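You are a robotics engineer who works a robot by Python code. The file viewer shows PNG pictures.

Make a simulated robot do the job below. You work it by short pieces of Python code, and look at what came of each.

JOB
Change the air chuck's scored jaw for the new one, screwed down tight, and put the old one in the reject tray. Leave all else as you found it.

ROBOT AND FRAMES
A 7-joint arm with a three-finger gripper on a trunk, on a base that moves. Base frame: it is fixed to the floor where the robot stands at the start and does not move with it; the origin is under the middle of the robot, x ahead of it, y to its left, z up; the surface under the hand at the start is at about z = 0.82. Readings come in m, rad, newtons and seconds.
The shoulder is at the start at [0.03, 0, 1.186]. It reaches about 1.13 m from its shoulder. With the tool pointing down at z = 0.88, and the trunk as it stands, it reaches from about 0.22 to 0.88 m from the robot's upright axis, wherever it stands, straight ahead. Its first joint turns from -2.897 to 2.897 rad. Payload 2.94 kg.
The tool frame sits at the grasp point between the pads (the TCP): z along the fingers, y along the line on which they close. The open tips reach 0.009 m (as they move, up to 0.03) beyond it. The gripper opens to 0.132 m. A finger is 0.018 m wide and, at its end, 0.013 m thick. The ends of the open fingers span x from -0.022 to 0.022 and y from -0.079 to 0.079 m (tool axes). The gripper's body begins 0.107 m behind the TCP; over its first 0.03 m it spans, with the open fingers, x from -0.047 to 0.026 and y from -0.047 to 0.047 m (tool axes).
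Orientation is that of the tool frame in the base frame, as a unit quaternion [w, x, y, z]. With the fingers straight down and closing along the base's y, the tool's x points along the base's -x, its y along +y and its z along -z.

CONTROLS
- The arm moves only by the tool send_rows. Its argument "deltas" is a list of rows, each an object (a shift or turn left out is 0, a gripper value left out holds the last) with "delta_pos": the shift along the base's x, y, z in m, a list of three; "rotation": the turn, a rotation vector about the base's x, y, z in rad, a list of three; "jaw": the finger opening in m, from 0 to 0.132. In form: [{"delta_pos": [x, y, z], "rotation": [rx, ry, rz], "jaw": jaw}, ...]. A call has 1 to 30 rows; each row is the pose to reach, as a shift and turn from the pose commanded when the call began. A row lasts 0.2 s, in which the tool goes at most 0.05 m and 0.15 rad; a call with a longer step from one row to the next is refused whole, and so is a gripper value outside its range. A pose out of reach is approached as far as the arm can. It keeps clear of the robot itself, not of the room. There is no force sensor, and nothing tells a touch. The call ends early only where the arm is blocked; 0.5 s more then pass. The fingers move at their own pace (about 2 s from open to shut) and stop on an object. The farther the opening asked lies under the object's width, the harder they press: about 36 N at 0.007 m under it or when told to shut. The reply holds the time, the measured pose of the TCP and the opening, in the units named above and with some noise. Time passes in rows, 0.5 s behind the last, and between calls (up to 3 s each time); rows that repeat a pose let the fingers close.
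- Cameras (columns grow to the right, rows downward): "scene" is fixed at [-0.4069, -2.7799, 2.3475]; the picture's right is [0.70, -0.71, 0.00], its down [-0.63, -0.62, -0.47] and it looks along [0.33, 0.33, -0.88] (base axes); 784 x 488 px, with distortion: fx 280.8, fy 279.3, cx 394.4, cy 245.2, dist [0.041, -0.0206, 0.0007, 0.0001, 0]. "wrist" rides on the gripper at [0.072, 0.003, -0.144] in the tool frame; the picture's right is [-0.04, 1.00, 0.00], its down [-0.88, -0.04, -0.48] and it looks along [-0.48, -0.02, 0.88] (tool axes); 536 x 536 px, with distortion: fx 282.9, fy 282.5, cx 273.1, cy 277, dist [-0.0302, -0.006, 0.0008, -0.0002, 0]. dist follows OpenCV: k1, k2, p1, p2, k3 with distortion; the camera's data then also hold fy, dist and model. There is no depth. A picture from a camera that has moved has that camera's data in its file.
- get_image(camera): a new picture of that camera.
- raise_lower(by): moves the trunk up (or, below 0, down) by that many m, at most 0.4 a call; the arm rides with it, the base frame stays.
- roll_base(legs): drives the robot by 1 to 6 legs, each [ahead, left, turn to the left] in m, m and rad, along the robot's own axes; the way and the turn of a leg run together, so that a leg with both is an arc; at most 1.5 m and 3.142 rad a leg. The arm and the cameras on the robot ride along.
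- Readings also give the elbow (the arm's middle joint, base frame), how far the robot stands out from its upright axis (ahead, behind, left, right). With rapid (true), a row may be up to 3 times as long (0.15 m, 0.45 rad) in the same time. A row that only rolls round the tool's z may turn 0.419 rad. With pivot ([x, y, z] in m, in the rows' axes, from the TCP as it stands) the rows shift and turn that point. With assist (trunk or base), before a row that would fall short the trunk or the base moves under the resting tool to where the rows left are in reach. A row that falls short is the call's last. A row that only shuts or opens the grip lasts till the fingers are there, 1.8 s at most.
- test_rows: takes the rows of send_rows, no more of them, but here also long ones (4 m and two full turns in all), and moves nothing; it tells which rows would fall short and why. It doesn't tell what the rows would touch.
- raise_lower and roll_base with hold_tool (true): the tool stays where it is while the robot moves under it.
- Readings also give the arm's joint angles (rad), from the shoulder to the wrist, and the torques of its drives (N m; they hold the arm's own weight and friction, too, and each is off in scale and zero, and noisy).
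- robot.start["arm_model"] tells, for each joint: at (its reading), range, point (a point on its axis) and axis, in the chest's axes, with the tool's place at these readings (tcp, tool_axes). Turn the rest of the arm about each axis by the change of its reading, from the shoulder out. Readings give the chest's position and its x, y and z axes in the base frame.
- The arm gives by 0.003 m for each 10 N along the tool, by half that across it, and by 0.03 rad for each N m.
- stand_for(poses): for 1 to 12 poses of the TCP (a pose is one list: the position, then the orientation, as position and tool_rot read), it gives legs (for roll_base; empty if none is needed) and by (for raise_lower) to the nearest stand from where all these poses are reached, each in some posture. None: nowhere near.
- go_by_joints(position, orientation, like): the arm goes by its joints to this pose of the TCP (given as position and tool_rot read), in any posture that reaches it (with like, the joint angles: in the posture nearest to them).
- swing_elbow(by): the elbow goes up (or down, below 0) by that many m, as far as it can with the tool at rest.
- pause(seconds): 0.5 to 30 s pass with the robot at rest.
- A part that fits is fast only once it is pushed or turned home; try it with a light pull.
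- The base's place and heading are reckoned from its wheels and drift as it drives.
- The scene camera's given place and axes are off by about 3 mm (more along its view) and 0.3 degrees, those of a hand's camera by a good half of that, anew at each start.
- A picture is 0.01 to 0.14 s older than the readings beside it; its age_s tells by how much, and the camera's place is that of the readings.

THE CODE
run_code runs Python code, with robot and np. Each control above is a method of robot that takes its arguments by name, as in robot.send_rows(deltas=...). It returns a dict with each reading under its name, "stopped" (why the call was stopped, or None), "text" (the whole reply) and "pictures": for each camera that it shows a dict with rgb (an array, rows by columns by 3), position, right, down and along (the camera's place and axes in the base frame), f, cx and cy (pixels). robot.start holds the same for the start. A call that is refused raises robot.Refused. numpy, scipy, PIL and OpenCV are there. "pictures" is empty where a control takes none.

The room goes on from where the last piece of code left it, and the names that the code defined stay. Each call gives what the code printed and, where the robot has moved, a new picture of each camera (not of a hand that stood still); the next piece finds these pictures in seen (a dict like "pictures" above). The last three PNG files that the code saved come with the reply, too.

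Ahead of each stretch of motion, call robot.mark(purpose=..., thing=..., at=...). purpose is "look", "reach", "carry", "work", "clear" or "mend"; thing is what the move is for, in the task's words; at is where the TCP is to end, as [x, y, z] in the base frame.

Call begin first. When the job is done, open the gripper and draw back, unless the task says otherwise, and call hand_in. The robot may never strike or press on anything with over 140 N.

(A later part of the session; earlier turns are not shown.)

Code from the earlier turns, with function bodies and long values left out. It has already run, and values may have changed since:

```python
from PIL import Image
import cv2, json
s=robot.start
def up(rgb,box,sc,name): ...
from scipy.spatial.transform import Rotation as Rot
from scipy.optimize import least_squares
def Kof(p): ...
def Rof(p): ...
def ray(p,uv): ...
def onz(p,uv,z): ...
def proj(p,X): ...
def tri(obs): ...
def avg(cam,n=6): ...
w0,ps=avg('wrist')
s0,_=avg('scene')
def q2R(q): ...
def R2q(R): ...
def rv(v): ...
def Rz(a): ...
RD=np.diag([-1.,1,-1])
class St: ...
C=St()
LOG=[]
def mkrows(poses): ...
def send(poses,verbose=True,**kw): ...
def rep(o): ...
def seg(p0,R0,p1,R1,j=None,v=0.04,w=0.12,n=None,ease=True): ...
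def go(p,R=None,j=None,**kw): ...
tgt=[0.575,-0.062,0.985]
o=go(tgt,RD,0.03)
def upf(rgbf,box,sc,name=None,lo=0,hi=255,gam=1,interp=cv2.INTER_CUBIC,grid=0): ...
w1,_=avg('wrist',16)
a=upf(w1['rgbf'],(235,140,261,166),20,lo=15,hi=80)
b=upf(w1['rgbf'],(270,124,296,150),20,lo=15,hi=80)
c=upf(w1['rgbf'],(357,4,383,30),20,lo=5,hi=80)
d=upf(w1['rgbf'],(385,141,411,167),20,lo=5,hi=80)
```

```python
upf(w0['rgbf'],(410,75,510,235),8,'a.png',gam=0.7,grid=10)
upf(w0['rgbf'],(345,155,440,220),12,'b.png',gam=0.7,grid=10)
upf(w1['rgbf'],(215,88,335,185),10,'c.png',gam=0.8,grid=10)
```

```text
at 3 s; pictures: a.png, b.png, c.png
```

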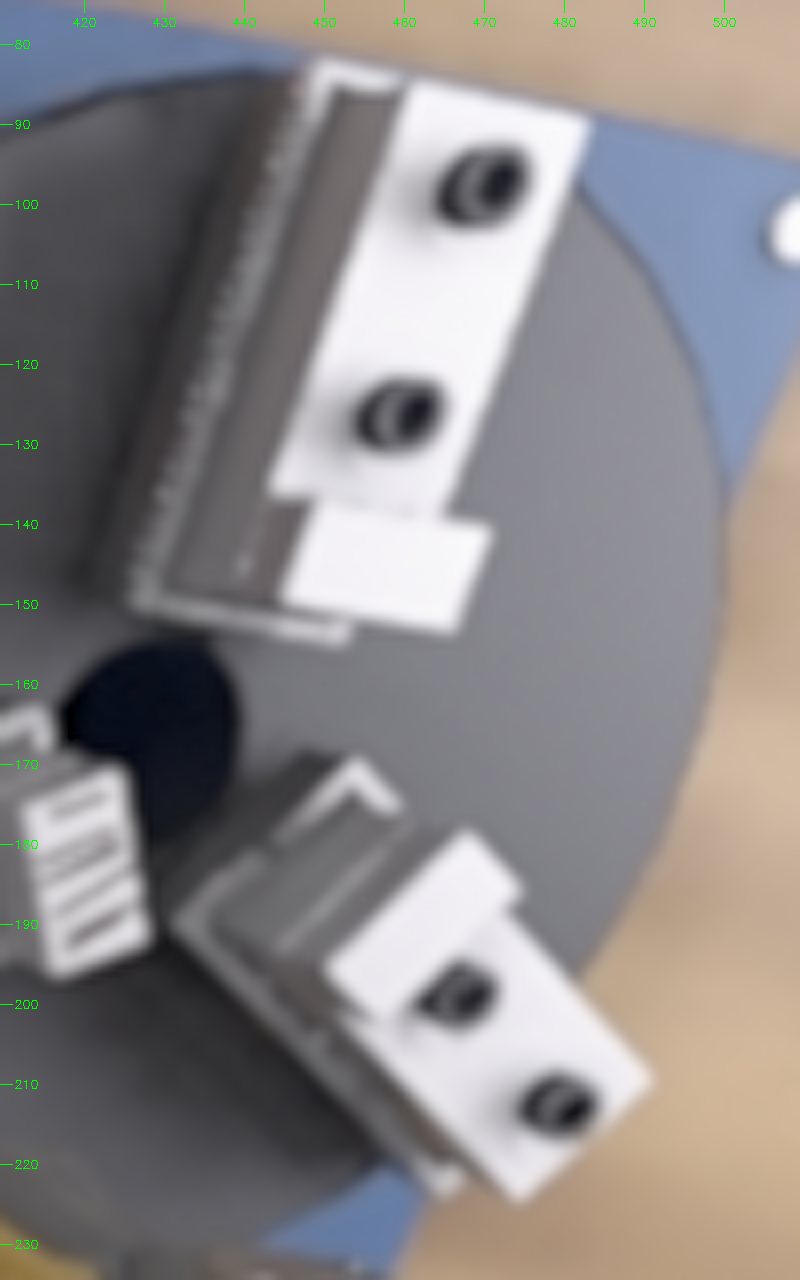

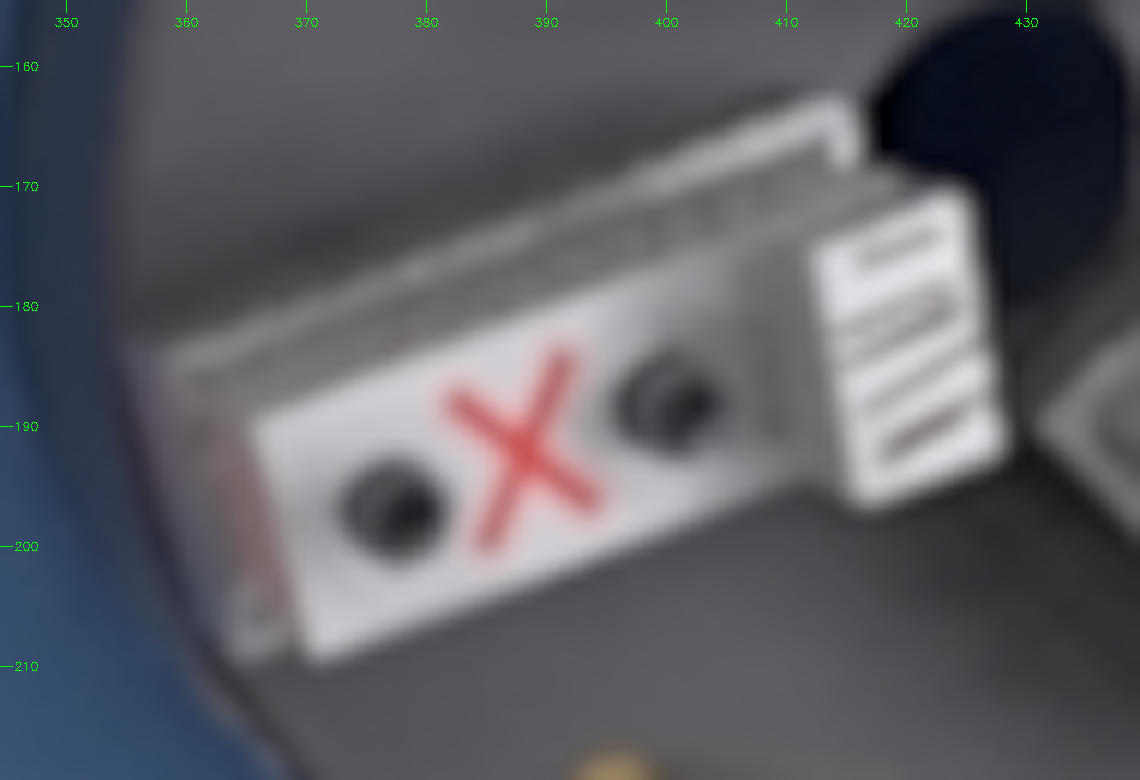

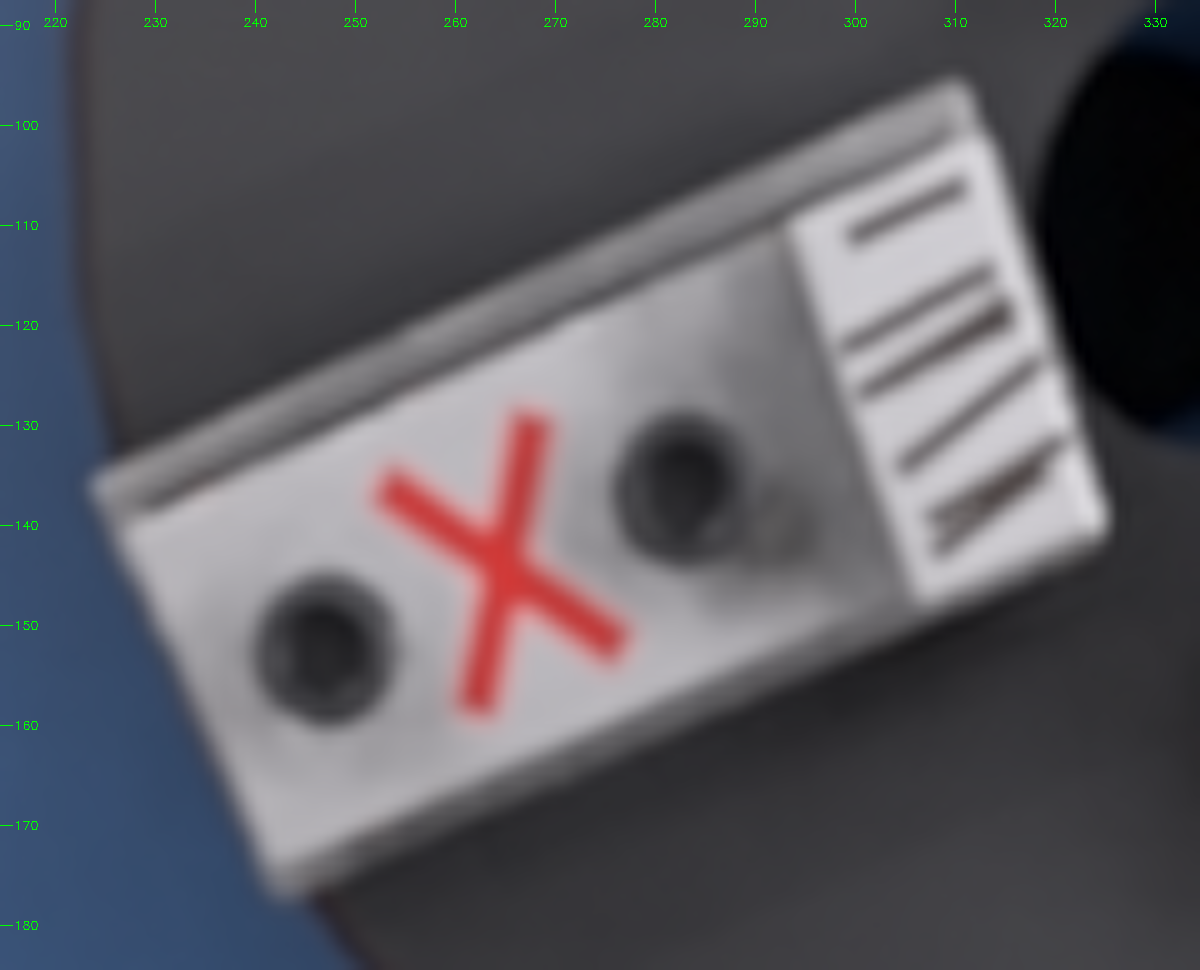

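```python
def px(x0,y0,sc): return lambda X,Y:(x0+X/sc-.5,y0+Y/sc-.5)
A0=px(410,75,8);A1=px(315,0,6);B0=px(345,155,12);B1=px(215,88,10)
M={'Astep0':(A0(312,500),A1(203,208)),'Astep1':(A0(493,526),A1(448,247)),'Astep2':(A0(457,635),A1(412,404)),'Astep3':(A0(280,600),A1(170,358)),
'Aseat0':(A0(128,607),A1(67,443)),'Aseat1':(A0(348,648),A1(350,493)),
'Bstep0':(A0(467,828),A1(466,686)),'Bstep1':(A0(525,890),A1(548,772)),'Bstep3':(A0(324,965),A1(303,880)),
'Bbody0':(A0(655,1078),A1(764,1042)),'Bbody1':(A0(522,1205),A1(610,1200)),'Bseat0':(A0(357,755),A1(381,643)),'Bseat1':(A0(170,920),A1(186,872)),'Bseat2':(A0(445,1200),A1(548,1207)),
'Sstep0':(B0(808,243),B1(787,218)),'Sstep1':(B0(968,183),B1(988,132)),'Sstep2':(B0(1010,447),B1(1112,535)),'Sstep3':(B0(853,512),B1(917,608)),
'Sbody0':(B0(250,420),B1(125,530)),'Sbody1':(B0(312,665),B1(280,872)),'X':(B0(525,452),B1(503,565)),
'scrO':(B0(402,512),B1(325,652)),'scrI':(B0(680,405),B1(683,488)),'Ascr':(A0(410,413),A1(337,102)),
'hold0':((222.8,134.3),(39.5,73)),'hold1':((254.4,138.7),(85.5,77.5)),'platebolt':((319.3,215.8),(208,195)),'bolt2':((510,103.3),(474,15))}
P={}
for k,(a,b) in M.items():
    X,e=tri([(w0,a),(w1,b)]);P[k]=X;print(k,X,e)
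N=px(440,250,14)
for z in [0.845,0.85]:
  print('new',onz(w1,[N(975,522),N(775,742),N(790,590),N(590,498)],z))
print('new step',onz(w1,[N(533,352),N(338,590),N(455,645)],0.858))
print('new bottom',onz(w1,[N(325,190),N(150,415)],0.82))
```

```text
Astep0 [ 0.4576 -0.0136  0.9305] [array([-0.6,  0.6]), array([ 0.9, -1.2])]
Astep1 [0.4611 0.01   0.9314] [array([-0.9,  0.7]), array([ 1.4, -1.6])]
Astep2 [0.474  0.0073 0.9334] [array([-0.9,  0.8]), array([ 1.4, -1.6])]
Astep3 [ 0.4694 -0.0162  0.9322] [array([-0.8,  0.8]), array([ 1.2, -1.8])]
Aseat0 [ 0.4723 -0.0213  0.9031] [array([-0.7,  0.7]), array([ 0.8, -1.4])]
Aseat1 [0.4783 0.0107 0.9042] [array([-0.7,  0.6]), array([ 0.9, -1.2])]
Bstep0 [0.4986 0.0165 0.9312] [array([-0.7,  0.7]), array([ 1.1, -1.4])]
Bstep1 [0.5069 0.0261 0.9323] [array([-0.8,  0.7]), array([ 1.2, -1.4])]
Bstep3 [0.5167 0.0013 0.9312] [array([-0.7,  0.9]), array([ 0.9, -1.6])]
Bbody0 [0.5374 0.063  0.9189] [array([-0.7,  0.6]), array([ 1. , -1.1])]
Bbody1 [0.5548 0.0451 0.9235] [array([-0.4,  0.6]), array([ 0.6, -1.1])]
Bseat0 [0.4932 0.0166 0.9023] [array([-0.7,  0.7]), array([ 1. , -1.3])]
Bseat1 [ 0.5173 -0.0036  0.8978] [array([-0.7,  1. ]), array([ 0.9, -1.7])]
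Bseat2 [0.5602 0.0461 0.9048] [array([-0.4,  0.6]), array([ 0.5, -1. ])]
Sstep0 [ 0.4938 -0.0451  0.9311] [array([-0.7,  1. ]), array([ 0.8, -1.9])]
Sstep1 [ 0.4894 -0.0327  0.9323] [array([-1.1,  1.4]), array([ 1.4, -2.7])]
Sstep2 [ 0.5122 -0.0247  0.9334] [array([-0.8,  1.3]), array([ 1.1, -2.3])]
Sstep3 [ 0.5168 -0.0375  0.9331] [array([-0.3,  0.5]), array([ 0.4, -0.9])]
Sbody0 [ 0.5099 -0.0896  0.9201] [array([-0.4,  1. ]), array([ 0.4, -1.8])]
Sbody1 [ 0.5329 -0.0812  0.9208] [array([-0.2,  0.7]), array([ 0.2, -1.2])]
X [ 0.5133 -0.0641  0.9219] [array([-0.4,  0.9]), array([ 0.5, -1.6])]
scrO [ 0.5178 -0.0762  0.9255] [array([-0.5,  1.1]), array([ 0.5, -1.9])]
scrI [ 0.5089 -0.0518  0.9255] [array([-0.6,  1. ]), array([ 0.7, -1.9])]
Ascr [0.448  0.0003 0.9244] [array([-0.8,  0.6]), array([ 1.1, -1.4])]
hold0 [ 0.4492 -0.2533  0.8489] [array([-0.3,  1.4]), array([ 0.1, -2.2])]
hold1 [ 0.4561 -0.2141  0.8487] [array([-0.4,  1.4]), array([ 0.2, -2.2])]
platebolt [ 0.5626 -0.1273  0.8373] [array([-0.2,  0.9]), array([ 0.2, -1.4])]
bolt2 [0.4233 0.1126 0.8352] [array([-0.7,  0.4]), array([ 1. , -0.7])]
new [[0.6843 0.2193 0.845 ]
 [0.7065 0.2089 0.845 ]
 [0.6905 0.2048 0.845 ]
 [0.6803 0.1837 0.845 ]]
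new [[0.6811 0.2145 0.85  ]
 [0.703  0.2042 0.85  ]
 [0.6872 0.2002 0.85  ]
 [0.6772 0.1794 0.85  ]]
new step [[0.6584 0.1637 0.858 ]
 [0.6802 0.1538 0.858 ]
 [0.6861 0.1654 0.858 ]]
new bottom [[0.6626 0.1704 0.82  ]
 [0.685  0.1603 0.82  ]]
at 3 s; pictures: none, as the robot has not moved
```

```python
am=s['arm_model']
def fk(o):
    q=np.array(o['joint angles'])-np.array(am['at'])
    R=np.eye(3);t=np.zeros(3)
    for i in range(7):
        a=np.array(am['axis'][i]);a=a/np.linalg.norm(a);c=np.array(am['point'][i]);Ri=rv(a*q[i])
        t=t+R@(c-Ri@c);R=R@Ri
    p=R@np.array(am['tcp'])+t;Rt=R@np.array(am['tool_axes']).T
    Rc=np.array(o['chest axes']).T
    return Rc@p+np.array(o['chest position']),Rc@Rt
for x in (s,o):
    p,R=fk(x);print(p,x['position'],Rot.from_matrix(R@RD.T).as_rotvec(),Rot.from_matrix(q2R(x['tool_rot'])@RD.T).as_rotvec())
print(o['pictures'].keys(), {k:v for k,v in seen['wrist'].items() if k!='rgb'})
print(Rot.from_matrix(Rof(w1)@Rof(w0).T).as_rotvec())
print(robot.test_rows(deltas=[{'delta_pos':[0,0,0]}]))
```

```text
[ 0.5107 -0.1918  1.1031] [0.5144, -0.1921, 1.0993] [ 0.0001 -0.004   0.0008] [0.002 0.002 0.   ]
[ 0.5696 -0.0585  0.9898] [0.5738, -0.0605, 0.9883] [ 0.0022 -0.0024 -0.0017] [ 0.004  0.    -0.002]
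dict_keys([]) {'position': array([ 0.5032, -0.0588,  1.1315]), 'right': array([0.0429, 0.9991, 0.0018]), 'down': array([ 0.8781, -0.0387,  0.477 ]), 'along': array([ 0.4766, -0.0188, -0.879 ]), 'f': 282.9, 'cx': 273.1, 'cy': 277.0, 'fy': 282.5, 'dist': array([-0.0302, -0.006 ,  0.0008, -0.0002,  0.    ]), 'model': 'radial', 'age_s': 0.041}
[ 0.0011 -0.0032  0.0016]
{'stopped': None, 'text': 'every row is in reach', 'every row is in reach': '', 'pictures': {}}
at 3 s; pictures: scene, wrist
```

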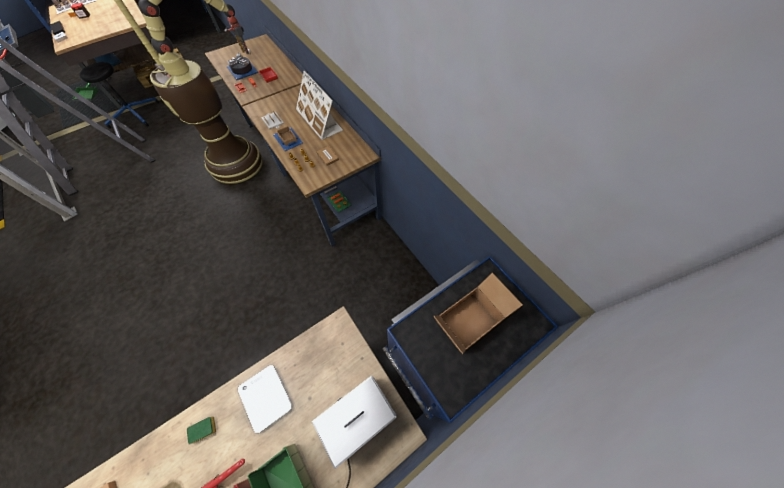

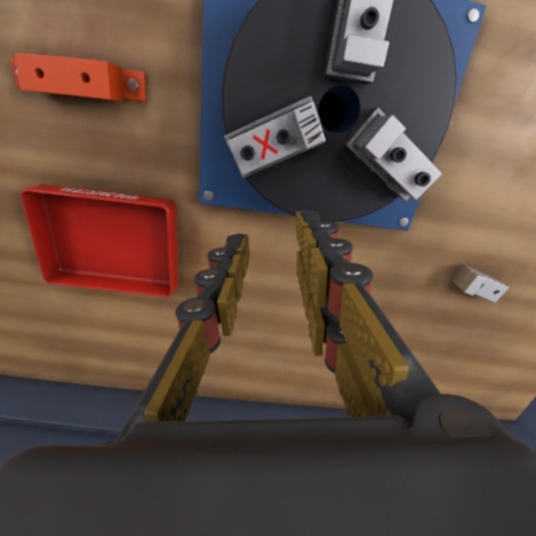

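```python
upf(w0['rgbf'],(180,0,320,85),9,'a.png',gam=0.9,grid=10)
upf(w0['rgbf'],(185,110,295,165),11,'b.png',gam=0.9,grid=10)
upf(w1['rgbf'],(5,45,155,110),8,'c.png',gam=0.9,grid=10)
print('table edge',onz(w0,[(490,1),(535,14)],0.82), onz(s0,[(205,53),(242,105),(305,196)],0.82))
```

```text
table edge [[0.3129 0.0706 0.82  ]
 [0.323  0.1316 0.82  ]] [[ 0.3774  0.5028  0.82  ]
 [ 0.219  -0.3988  0.82  ]
 [ 0.0119 -1.5159  0.82  ]]
at 3 s; pictures: a.png, b.png, c.png
```

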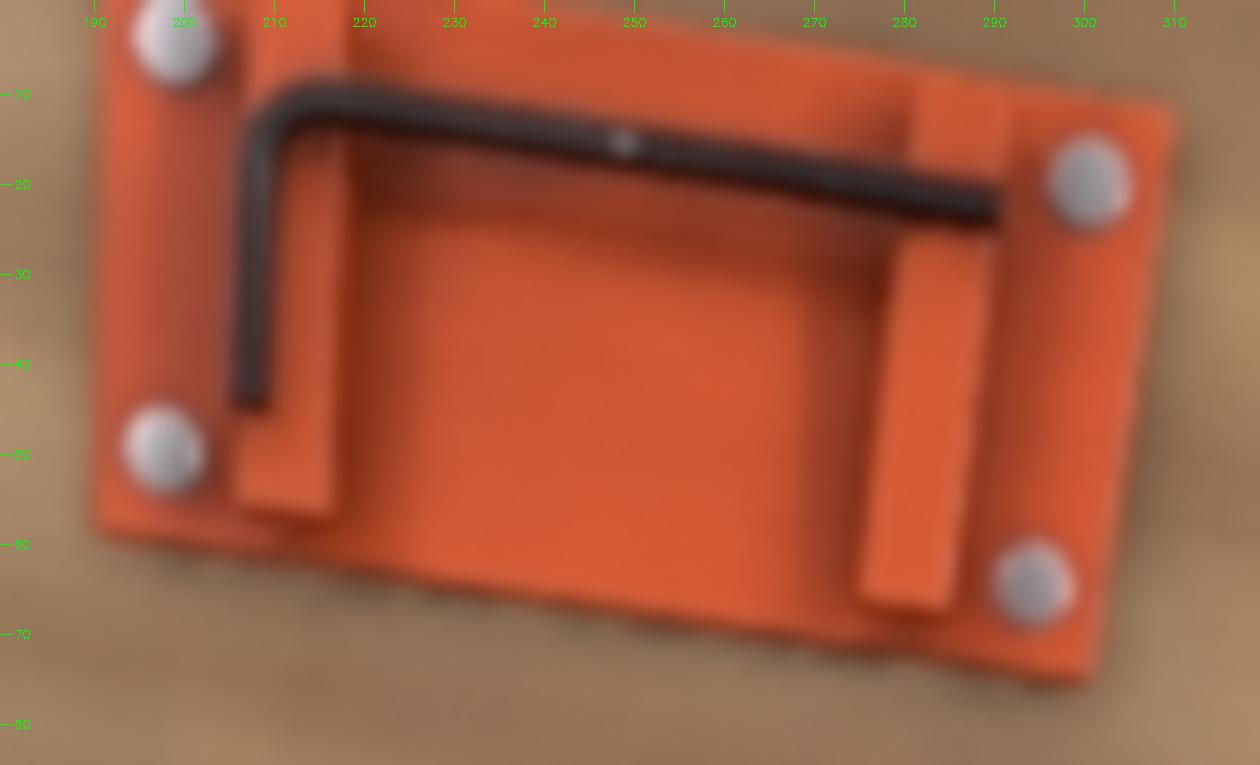

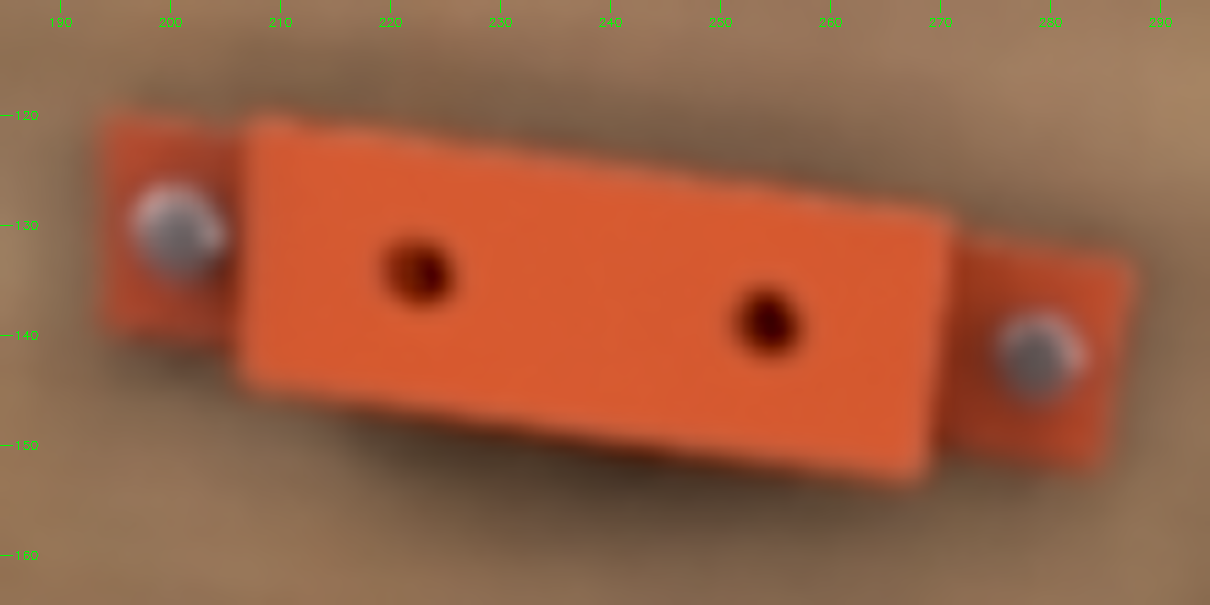

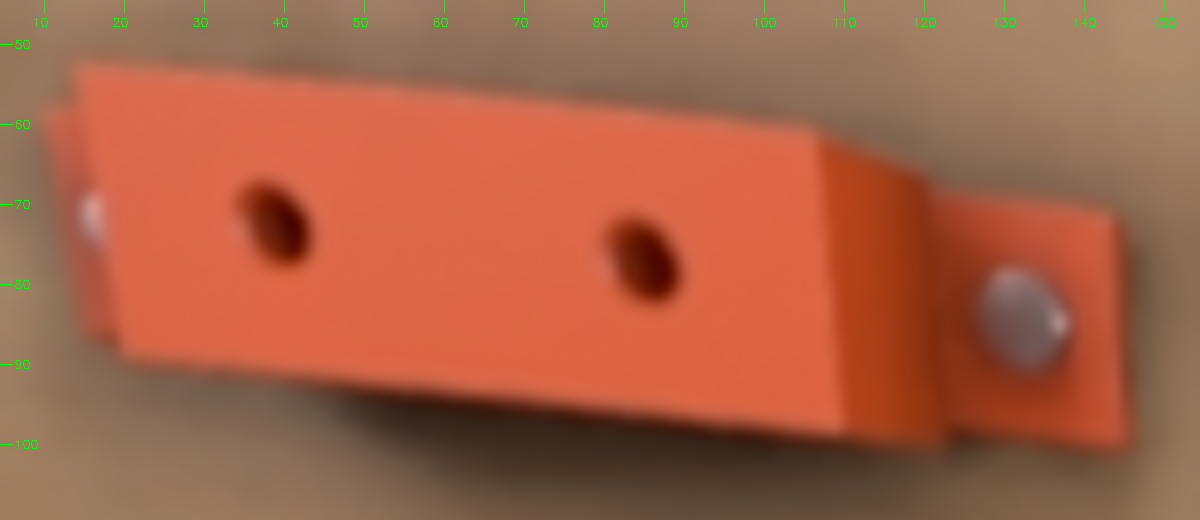

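```python
K0=px(180,0,9)
th=np.deg2rad(-10.2); ex=np.array([np.cos(th),np.sin(th),0]); ey=np.array([-np.sin(th),np.cos(th),0]); RB=np.array([ex,ey,[0,0,1]]).T
B=lambda X:np.round(np.asarray(X)@RB,4)
print('plate',B(onz(w0,[K0(95,532),K0(1095,688),K0(1180,103)],0.824)))
print('bolts',B(onz(w0,[K0(175,40),K0(163,450),K0(1090,183),K0(1035,585)],0.827)))
for z in [0.835,0.84,0.845,0.85,0.855]:
    print(z,'rail',B(onz(w0,[K0(235,505),K0(332,517),K0(918,72),K0(1012,85),K0(860,598),K0(950,610)],z))[:,:2].ravel())
for z in [0.845,0.85]:
    print('key',B(onz(w0,[K0(250,412),K0(262,170),K0(360,105),K0(1002,210)],z)))
print('edge',B([[0.3129,0.0706,.82],[0.323,0.1316,.82]]))
def Rtool(z,y):
    z=np.array(z,float);z/=np.linalg.norm(z);y=np.array(y,float);y=y-z*(y@z);y/=np.linalg.norm(y)
    return np.array([np.cross(y,z),y,z]).T
Z=np.array([0,0,1.])
kp=np.array([0.333,-0.21,0.85])
for pit in [0,15,30,45,60]:
    a=np.deg2rad(pit); zt=ex*np.cos(a)-Z*np.sin(a); up_=ex*np.sin(a)+Z*np.cos(a)
    for sg in (1,-1):
        R=Rtool(zt,sg*up_)
        t=robot.test_rows(deltas=mkrows([(kp,R,None)]))
        print(pit,sg,t['text'].replace('\n',' | '))
        print('    ',robot.stand_for(poses=[list(kp)+R2q(R)])['text'].replace('\n',' | '))
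```

```text
plate [[ 0.4073 -0.2175  0.824 ]
 [ 0.4077 -0.0813  0.824 ]
 [ 0.343  -0.0816  0.824 ]]
bolts [[ 0.3537 -0.2078  0.827 ]
 [ 0.3975 -0.2079  0.827 ]
 [ 0.3537 -0.0917  0.827 ]
 [ 0.3977 -0.0915  0.827 ]]
0.835 rail [ 0.4038 -0.1965  0.4035 -0.1839  0.3477 -0.1149  0.3474 -0.1032  0.4036 -0.1144  0.4033 -0.1025]
0.84 rail [ 0.4046 -0.1954  0.4043 -0.183   0.3492 -0.1148  0.3489 -0.1033  0.4044 -0.1144  0.4041 -0.1026]
0.845 rail [ 0.4053 -0.1944  0.4051 -0.182   0.3507 -0.1147  0.3504 -0.1033  0.4052 -0.1143  0.4049 -0.1026]
0.85 rail [ 0.4061 -0.1933  0.4059 -0.1811  0.3521 -0.1146  0.3519 -0.1034  0.4059 -0.1142  0.4057 -0.1027]
0.855 rail [ 0.4069 -0.1922  0.4067 -0.1802  0.3536 -0.1145  0.3533 -0.1034  0.4067 -0.1141  0.4065 -0.1028]
key [[ 0.3953 -0.1929  0.845 ]
 [ 0.3703 -0.1925  0.845 ]
 [ 0.3625 -0.181   0.845 ]
 [ 0.3628 -0.1026  0.845 ]]
key [[ 0.3962 -0.1918  0.85  ]
 [ 0.3716 -0.1914  0.85  ]
 [ 0.3638 -0.1801  0.85  ]
 [ 0.3641 -0.1027  0.85  ]]
edge [[0.2955 0.1249 0.82  ]
 [0.2946 0.1867 0.82  ]]
0 1 would fall short: row 1 (row 1: the arm would meet the robot's body; short by 0.045 m and 0.314 rad; the last pose is in reach with the trunk moved by -0.2 m; with assist the robot looks for a place from which the rows are in reach)
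     legs: [[0.0, 0.075, 0.0]] | by: 0.0
0 -1 would fall short: row 1 (row 1: joint 3, 5 at its end (1 is at the shoulder); short by 0.114 m and 0.716 rad; the last pose is in reach with the trunk moved by -0.2 m; with assist the robot looks for a place from which the rows are in reach)
     legs: [[-0.075, 0.0, 0.0]] | by: 0.0
15 1 would fall short: row 1 (row 1: the arm would meet the robot's body; short by 0.041 m and 0.262 rad; the last pose is in reach with the trunk moved by -0.15 m; with assist the robot looks for a place from which the rows are in reach)
     legs: [[-0.075, 0.0, 0.0]] | by: 0.0
15 -1 would fall short: row 1 (row 1: joint 3, 5 at its end (1 is at the shoulder); short by 0.114 m and 0.663 rad; the last pose is in reach with the trunk moved by -0.15 m; with assist the robot looks for a place from which the rows are in reach)
     legs: [[0.0, 0.075, 0.0]] | by: 0.0
30 1 would fall short: row 1 (row 1: the arm would meet the robot's body; short by 0.021 m and 0.14 rad; the last pose is in reach with the trunk moved by -0.1 m; with assist the robot looks for a place from which the rows are in reach)
     legs: [[-0.075, 0.0, 0.0]] | by: 0.0
30 -1 would fall short: row 1 (row 1: joint 3, 5 at its end (1 is at the shoulder); short by 0.11 m and 0.593 rad; the last pose is in reach with the trunk moved by -0.1 m; with assist the robot looks for a place from which the rows are in reach)
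     legs: [[0.0, 0.075, 0.0]] | by: 0.0
45 1 every row is in reach
     legs: [] | by: 0.1
45 -1 would fall short: row 1 (row 1: joint 3 at its end (1 is at the shoulder); short by 0.104 m and 0.506 rad; another posture of the arm reaches the last pose; with assist the robot looks for a place from which the rows are in reach)
     legs: [] | by: 0.1
60 1 every row is in reach
     legs: [] | by: 0.0
60 -1 every row is in reach
     legs: [] | by: 0.0
at 3 s; pictures: scene, wrist
```

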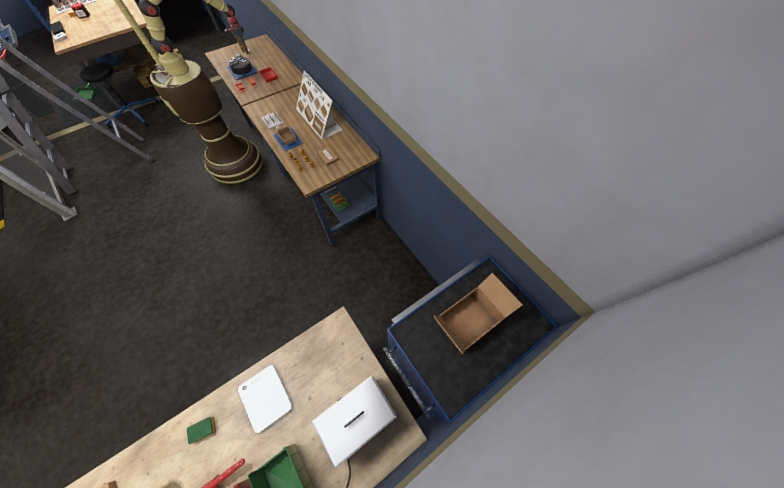

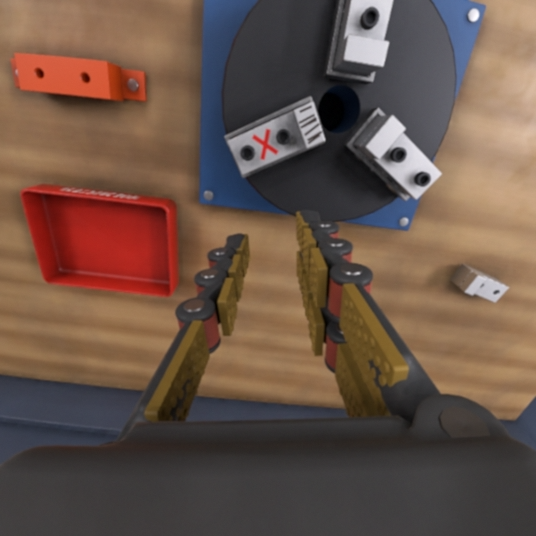

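```python
upf(w1['rgbf'],(190,195,385,365),6,'a.png',gam=0.7,grid=10)
upf(w0['rgbf'],(375,205,475,345),7,'b.png',gam=0.7,grid=10)
upf(w0['rgbf'],(85,235,175,335),9,'c.png',gam=0.7,grid=10)
for w,x in ((w0,s),(w1,o)):
    Rt=q2R(x['tool_rot']); print(Rt.T@(w['position']-np.array(x['position'])), (Rt.T@Rof(w)).T.ravel())
```

```text
[ 0.073   0.0028 -0.1432] [-0.0445  0.999   0.0013 -0.8786 -0.0385 -0.4761 -0.4755 -0.0223  0.8794]
[ 0.0706  0.0021 -0.1432] [-0.0409  0.9992  0.0021 -0.8782 -0.035  -0.4771 -0.4766 -0.0214  0.8788]
at 3 s; pictures: a.png, b.png, c.png
```

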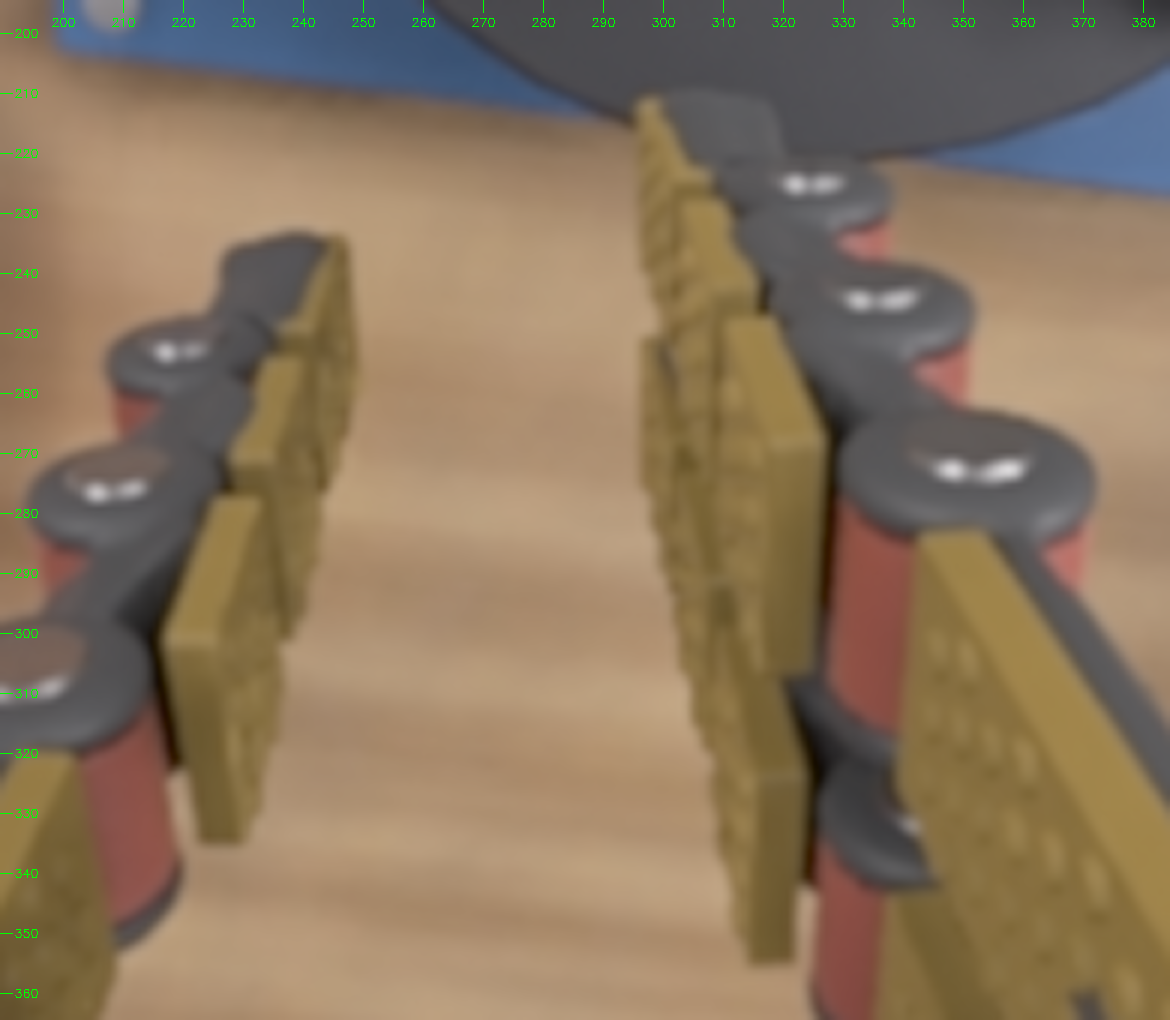

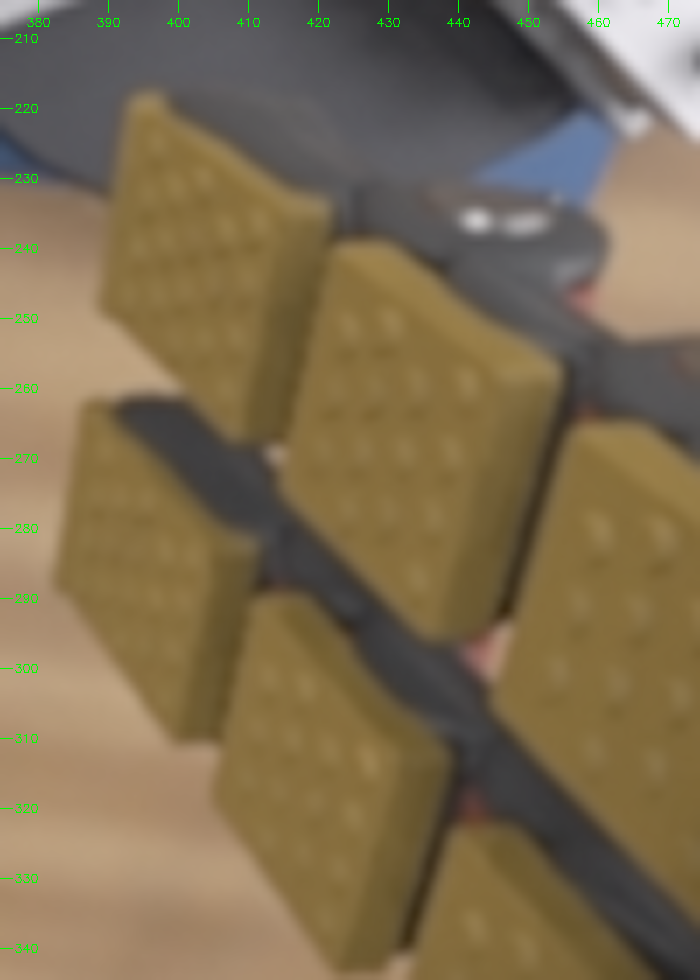

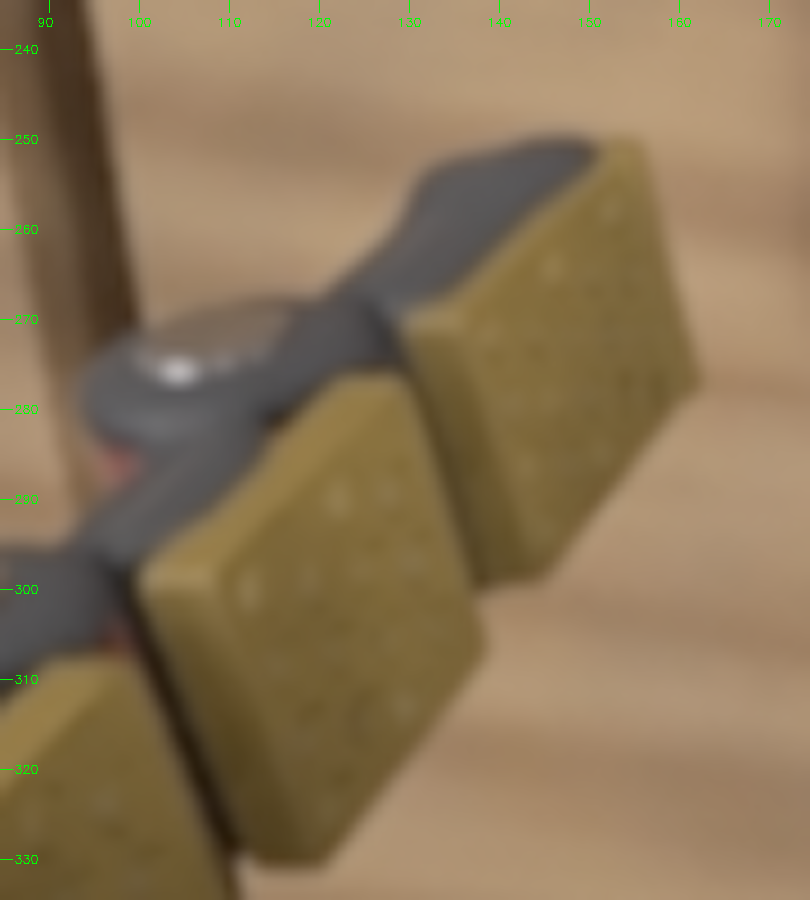

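```python
Rct=(q2R(s['tool_rot']).T@Rof(w0)+q2R(o['tool_rot']).T@Rof(w1))/2; u_,_,vt_=np.linalg.svd(Rct); Rct=u_@vt_
def camd(p,R):
    d={k:w0[k] for k in ('f','fy','cx','cy','dist')}; d.update(position=np.array(p,float),right=R[:,0],down=R[:,1],along=R[:,2]); return d
CT=camd([0.072,0.0028,-0.1437],Rct)
def onp(p,uv,ax,val):
    d=ray(p,uv);o_=np.array(p['position']); return o_+d*((val-o_[ax])/d[:,ax])[:,None]
Fb=px(375,205,7);Fc=px(85,235,9);Fa=px(190,195,6)
print('F1',onp(CT,[Fb(130,97),Fb(98,308),Fb(285,210),Fb(232,440)],1,0.066))
print('F2',onp(CT,[Fb(84,402),Fb(53,583),Fb(218,545),Fb(176,743)],1,0.066))
print('T',onp(CT,[Fc(642,137),Fc(703,385),Fc(465,318),Fc(545,580)],1,-0.066))
print('F1 .03',onp(CT,[Fa(636,100),Fa(676,180)],0,0.022),onp(CT,[Fa(640,338)],0,-0.004))
print('T .03',onp(CT,[Fa(346,236),Fa(315,335)],0,0.009),onp(CT,[Fa(359,385)],0,-0.009))
```

```text
F1 [[ 0.0245  0.066   0.0063]
 [ 0.0068  0.066   0.006 ]
 [ 0.0251  0.066  -0.021 ]
 [ 0.0077  0.066  -0.0201]]
F2 [[-0.0016  0.066   0.0058]
 [-0.0195  0.066   0.0061]
 [-0.0002  0.066  -0.0211]
 [-0.0176  0.066  -0.021 ]]
T [[ 0.013  -0.066   0.0026]
 [-0.0045 -0.066   0.0023]
 [ 0.0134 -0.066  -0.0231]
 [-0.0033 -0.066  -0.0231]]
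F1 .03 [[0.022  0.0148 0.0369]
 [0.022  0.0167 0.009 ]] [[-0.004   0.0148  0.0326]]
T .03 [[ 0.009  -0.0173  0.0338]
 [ 0.009  -0.018   0.0062]] [[-0.009  -0.0174  0.0337]]
at 3 s; pictures: none, as the robot has not moved
```

```python
uvp=np.array([Fb(130,97),Fb(98,308),Fb(285,210),Fb(232,440),Fb(84,402),Fb(53,583),Fb(218,545),Fb(176,743),Fc(642,137),Fc(703,385),Fc(465,318),Fc(545,580)])
uv3=np.array([Fa(636,100),Fa(676,180),Fa(640,338),Fa(346,236),Fa(315,335),Fa(359,385)])
def padpts(g,zt,zb,yb):
    L=[]
    for xc,sg in ((.013,1),(-.013,1),(0,-1)):
        L+=[[xc+.009,sg*g,zt],[xc-.009,sg*g,zt],[xc+.009,sg*(g+yb),zb],[xc-.009,sg*(g+yb),zb]]
    return np.array(L)
def res(x,show=False):
    c=camd(CT['position']+x[:3]*1e-3,rv(x[3:6]*1e-3)@Rct)
    e=(proj(c,padpts(0.0659,x[6]*1e-3,(x[6]-x[7])*1e-3,x[9]*1e-3))-uvp).ravel()
    Q=padpts(0.01515+x[10]*1e-3,x[8]*1e-3,(x[8]-x[7])*1e-3,x[11]*1e-3)[[0,2,4,8,10,9]]
    e2=(proj(c,Q)-uv3).ravel()
    if show: print(e.reshape(-1,2).round(1).tolist(),e2.reshape(-1,2).round(1).tolist())
    return np.r_[e/0.5,e2/0.5,x[:3]/2,x[3:6]/4,(x[6]-9)/1,x[9]/1,x[10]/0.5,x[11]/1]
f=least_squares(res,np.r_[np.zeros(6),9,27,30,0,0,0]);print(f.x.round(2));res(f.x,True)
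print(np.sqrt(np.diag(np.linalg.inv(f.jac.T@f.jac))).round(2))
```

```text
[-2.57  0.4   4.04 -1.95 -5.51 -0.79  7.99 24.39 27.72  1.17  0.05  1.18]
[[0.1, -0.4], [-0.3, 0.2], [0.0, -0.9], [0.5, 0.8], [-0.4, -0.5], [-0.4, 0.2], [-0.4, -0.1], [-0.6, 0.6], [0.1, -0.1], [0.5, 0.1], [-0.4, -0.5], [0.1, 0.9]] [[0.8, 0.1], [-0.3, -0.5], [0.2, 0.2], [0.4, -0.0], [-0.1, -1.0], [0.5, 1.2]]
[0.51 0.55 0.94 2.81 3.37 1.68 0.9  0.33 1.01 0.2  0.15 0.24]
at 3 s; pictures: none, as the robot has not moved
```

```python
print('sign',onz(s0,[(296,108),(322,137),(342,129)],0.82), 'paper',onz(s0,[(262,117),(275,111),(284,122)],0.83))
W_=lambda u,v,z:RB@np.array([u,v,z])
al=np.deg2rad(22)
zt=ex*np.sin(al)-Z*np.cos(al); Rk=Rtool(zt,-ex); print(Rk)
G=W_(0.3605,-0.158,0.8375)
pre=G-zt*(0.023+0.035)
mid=pre-zt*0.06
def bez(ps,R0,R1,j,n,rfrac=0.85):
    ps=[np.array(p,float) for p in ps]; a=Rot.from_matrix(R1@R0.T).as_rotvec(); out=[]
    ss=lambda t:(lambda t:t*t*(3-2*t))(min(1,max(0,t)))
    for i in range(1,n+1):
        t=ss(i/n);q=ps
        while len(q)>1:q=[q[k]*(1-t)+q[k+1]*t for k in range(len(q)-1)]
        out.append((q[0],rv(a*ss(i/n/rfrac))@R0,j))
    return out
def steps(poses):
    pp=[(C.p,C.R,None)]+poses
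    return max(np.linalg.norm(np.array(b[0])-a[0]) for a,b in zip(pp,pp[1:])),max(np.linalg.norm(Rot.from_matrix(b[1]@a[1].T).as_rotvec()) for a,b in zip(pp,pp[1:]))
def test(poses):
    return robot.test_rows(deltas=mkrows(poses))['text']
path=bez([C.p,mid+Z*0.04,pre],C.R,Rk,0.016,17,0.9)
print(steps(path),test(path+[(G-zt*0.023,Rk,None)]))
robot.mark(purpose='reach',thing='hex key',at=list(G-zt*0.023))
o2=send(path)
w2,_=avg('wrist',10)
VIEWS=[(w0,s,np.array(s['position']),RD),(w1,o,np.array(tgt),RD),(w2,o2,C.p.copy(),C.R.copy())]
Rt=q2R(o2['tool_rot']); print(Rt.T@(w2['position']-np.array(o2['position'])))
upf(w2['rgbf'],(190,120,370,300),6,'a.png',gam=0.8,grid=10)
```

```text
sign [[ 0.51   -0.7377  0.82  ]
 [ 0.4485 -1.1515  0.82  ]
 [ 0.6147 -1.1918  0.82  ]] paper [[ 0.2481 -0.6518  0.83  ]
 [ 0.3623 -0.6631  0.83  ]
 [ 0.3371 -0.8215  0.83  ]]
[[-0.1771 -0.9125  0.3687]
 [-0.9842  0.1642 -0.0663]
 [-0.     -0.3746 -0.9272]]
(np.float64(0.03754751514016923), np.float64(0.14054543199424327)) would fall short: row 13, 14, 15, 16, 17, 18 (row 13: the arm would meet the robot's body; short by 0.005 m and 0.035 rad; another posture of the arm reaches the last pose; with assist the robot looks for a place from which the rows are in reach)
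t 5.5 pos [ 0.3052 -0.2097  0.9226] err mm [-0.2  5.8 31.3] rot mrad [  33.   26. -120.] gap 0.0163 
   q [0.799, -0.71, 1.307, 1.998, 0.665, 0.309, -2.679] tq [-1.18, -9.17, -14.15, -11.04, 0.32, -0.46, 0.18]
[ 0.0719  0.0026 -0.1442]
at 6 s; pictures: scene, wrist, a.png
```

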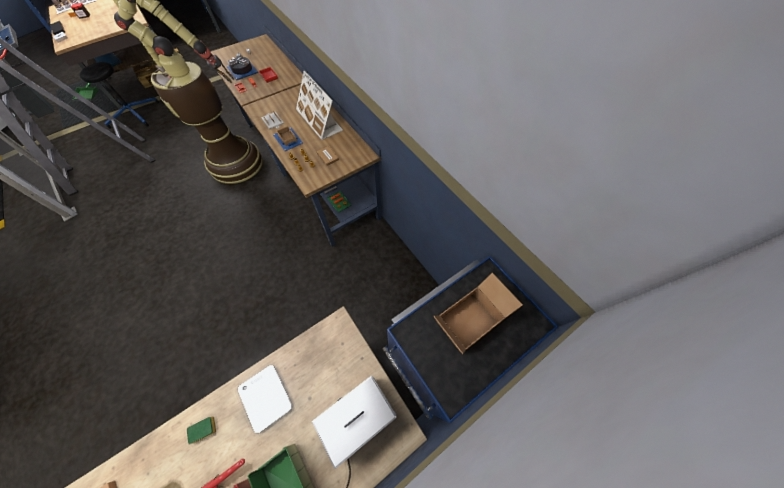

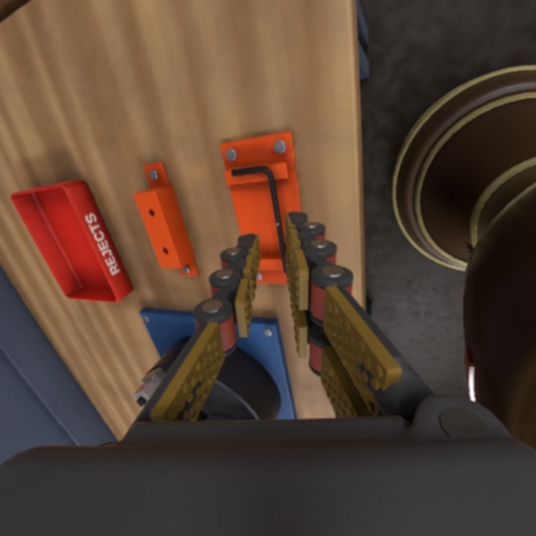

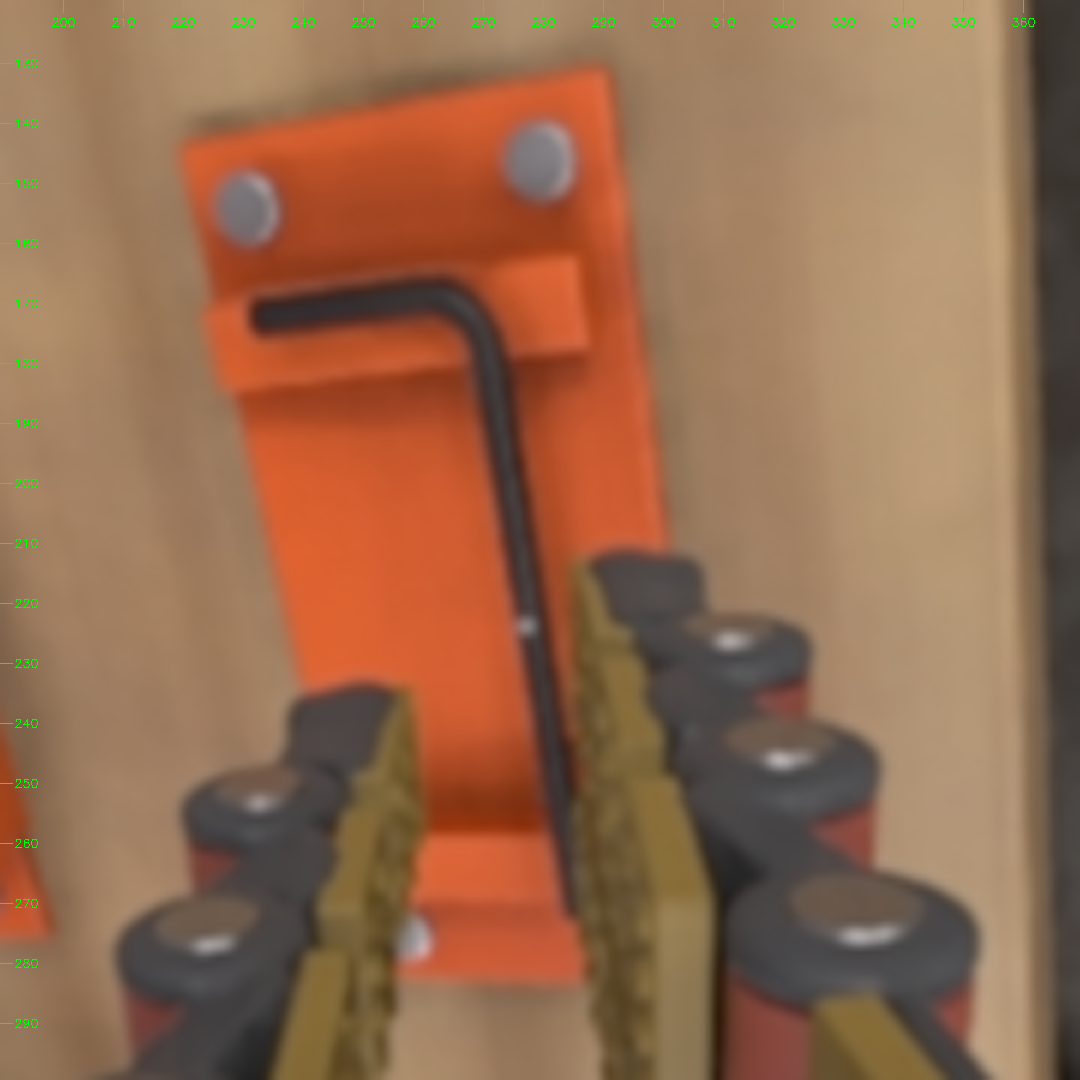

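```python
print(o2['text'])
print('row13',path[12][0],Rot.from_matrix(q2R(o2['tool_rot'])@path[12][1].T).as_rotvec(), 'row12',path[11][0])
C.p=np.array(o2['position']);C.R=q2R(o2['tool_rot'])
VIEWS[-1]=(w2,o2,C.p.copy(),C.R.copy())
K2=px(190,120,6)
for k,a,b in [('tip',K0(250,412),K2(250,318)),('spot',K0(625,143),K2(526,625)),('end',K0(1002,210),K2(574,918)),('railL0',K0(235,505),K2(205,305)),('railL1',K0(332,517),K2(222,393)),('plate',K0(95,532),K2(180,148)),('b1',K0(163,450),K2(247,208)),('b2',K0(175,40),K2(540,160)),('hold0',(222.8,134.3),(151.5,212.5)),('hold1',(254.4,138.7),(165,250))]:
    X,e=tri([(w0,a),(w2,b)]);print(k,B(X),e)
print(test([(pre,Rk,None),(G-zt*0.023,Rk,None)]))
Rh=Rz(-np.pi/2)@rv(ey*np.pi/2)@Rk
poses=[list(G-zt*0.023)+R2q(Rk),list(pre)+R2q(Rk),list(W_(0.524,-0.15,0.88))+R2q(Rh),[0.515,-0.065,0.97]+R2q(RD),[0.685,0.19,0.86]+R2q(RD)]
print(robot.stand_for(poses=poses)['text'])
```

```text
time_s: 5.5
position: [0.3052, -0.2097, 0.9226]
tool_rot: [0.114, -0.583, 0.793, -0.133]
finger_gap: 0.0163
joint angles: [0.799, -0.71, 1.307, 1.998, 0.665, 0.309, -2.679]
joint torques: [-1.18, -9.17, -14.15, -11.04, 0.32, -0.46, 0.18]
elbow: [0.0396, -0.0083, 1.5075]
out of reach, approached as far as the arm can: row 13 (row 13: the arm would meet the robot's body; short by 0.006 m and 0.035 rad)
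joints allow a turn about the tool's z of: [6.283, -0.524]
trunk travel left (down, up): [-0.25, 0.29]
robot x, y, heading: [0.0026, 0.0003, -0.005]
stands out: [0.336, 0.27, 0.27, 0.291]
chest position: [0.0011, -0.0006, 1.1757]
chest axes: [[1.0, 0.0, -0.0009], [0.0, 1.0, -0.0004], [0.0009, 0.0004, 1.0]]
row13 [ 0.3054 -0.2115  0.9161] [ 0.0133  0.0091 -0.036 ] row12 [ 0.3099 -0.2075  0.9269]
tip [ 0.3955 -0.1954  0.8422] [array([-1.7,  0.6]), array([1.5, 2.2])]
spot [ 0.3628 -0.1508  0.8429] [array([-1.6,  1. ]), array([1.4, 1.9])]
end [ 0.3632 -0.1041  0.8419] [array([-1.5,  1.1]), array([1.3, 1.7])]
railL0 [ 0.4048 -0.1976  0.8376] [array([-1.4,  0.4]), array([1.3, 1.8])]
railL1 [ 0.4049 -0.1853  0.838 ] [array([-1.8,  0.6]), array([1.6, 2.2])]
plate [ 0.4085 -0.2178  0.8287] [array([-1.2,  0.3]), array([1.1, 1.7])]
b1 [ 0.3988 -0.2087  0.8309] [array([-1.4,  0.4]), array([1.3, 1.9])]
b2 [ 0.3555 -0.2086  0.8309] [array([-1.6,  0.6]), array([1.3, 2.1])]
hold0 [ 0.4858 -0.1709  0.8495] [array([-1.3,  0.4]), array([1.2, 1.4])]
hold1 [ 0.486  -0.1314  0.8492] [array([-1.5,  0.6]), array([1.4, 1.6])]
would fall short: row 1, 2 (row 1: the arm would meet the robot's body; short by 0.022 m and 0.087 rad; another posture of the arm reaches the last pose; with assist the robot looks for a place from which the rows are in reach)
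legs: []
by: 0.0
at 6 s; pictures: scene, wrist
```

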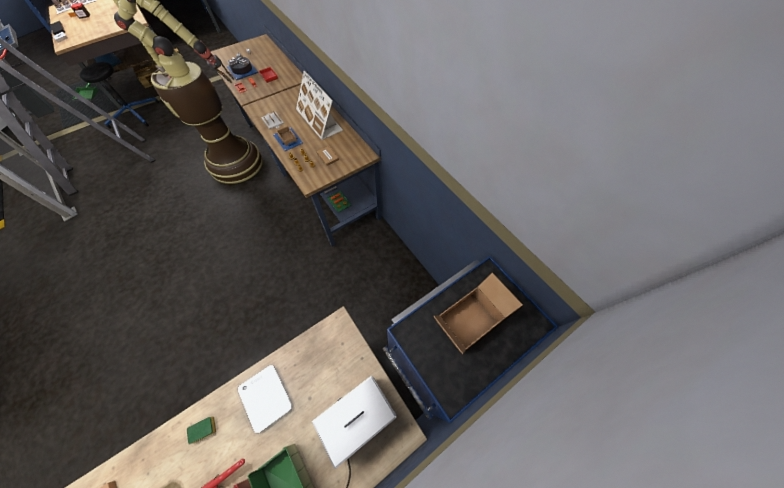

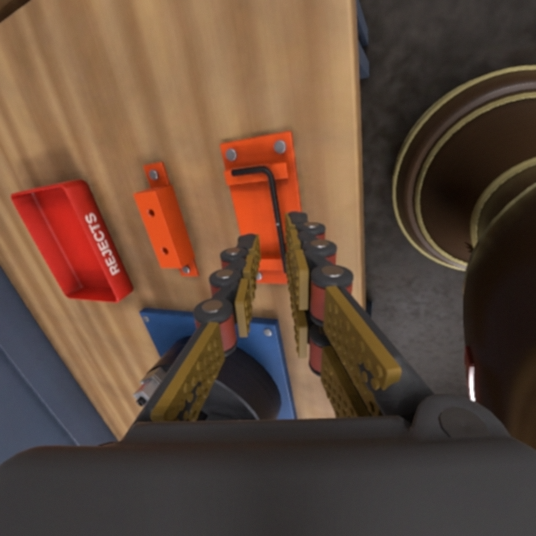

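```python
robot.mark(purpose='reach',thing='hex key',at=list(G-zt*0.023))
o3=robot.roll_base(legs=[[-0.08,0,0]],hold_tool=True)
print(o3['text'])
C.p=np.array(o3['position']);C.R=q2R(o3['tool_rot'])
w3,_=avg('wrist',10)
print(w3['position']-w2['position'],Rot.from_matrix(Rof(w3)@Rof(w2).T).as_rotvec())
print(test([(pre,Rk,None),(G-zt*0.023,Rk,None)]))
upf(w3['rgbf'],(190,120,370,300),6,'a.png',gam=0.8,grid=10)
```

```text
time_s: 7.9
position: [0.3033, -0.2103, 0.9228]
tool_rot: [0.113, -0.582, 0.794, -0.132]
finger_gap: 0.0163
joint angles: [0.621, -0.463, 1.206, 1.874, 0.59, 0.234, -2.44]
joint torques: [-0.22, -16.48, -14.44, -10.13, 0.35, -0.56, 0.18]
elbow: [0.0156, -0.0474, 1.513]
trunk travel left (down, up): [-0.24, 0.3]
robot x, y, heading: [-0.0793, 0.0009, -0.004]
stands out: [0.417, 0.27, 0.27, 0.291]
chest position: [-0.0783, 0.0001, 1.1752]
chest axes: [[1.0, -0.0018, -0.0024], [0.0018, 1.0, 0.0002], [0.0024, -0.0002, 1.0]]
[ 0.0018 -0.0018 -0.0007] [-0.0006  0.0032 -0.0062]
every row is in reach
at 8 s; pictures: scene, wrist, a.png
```

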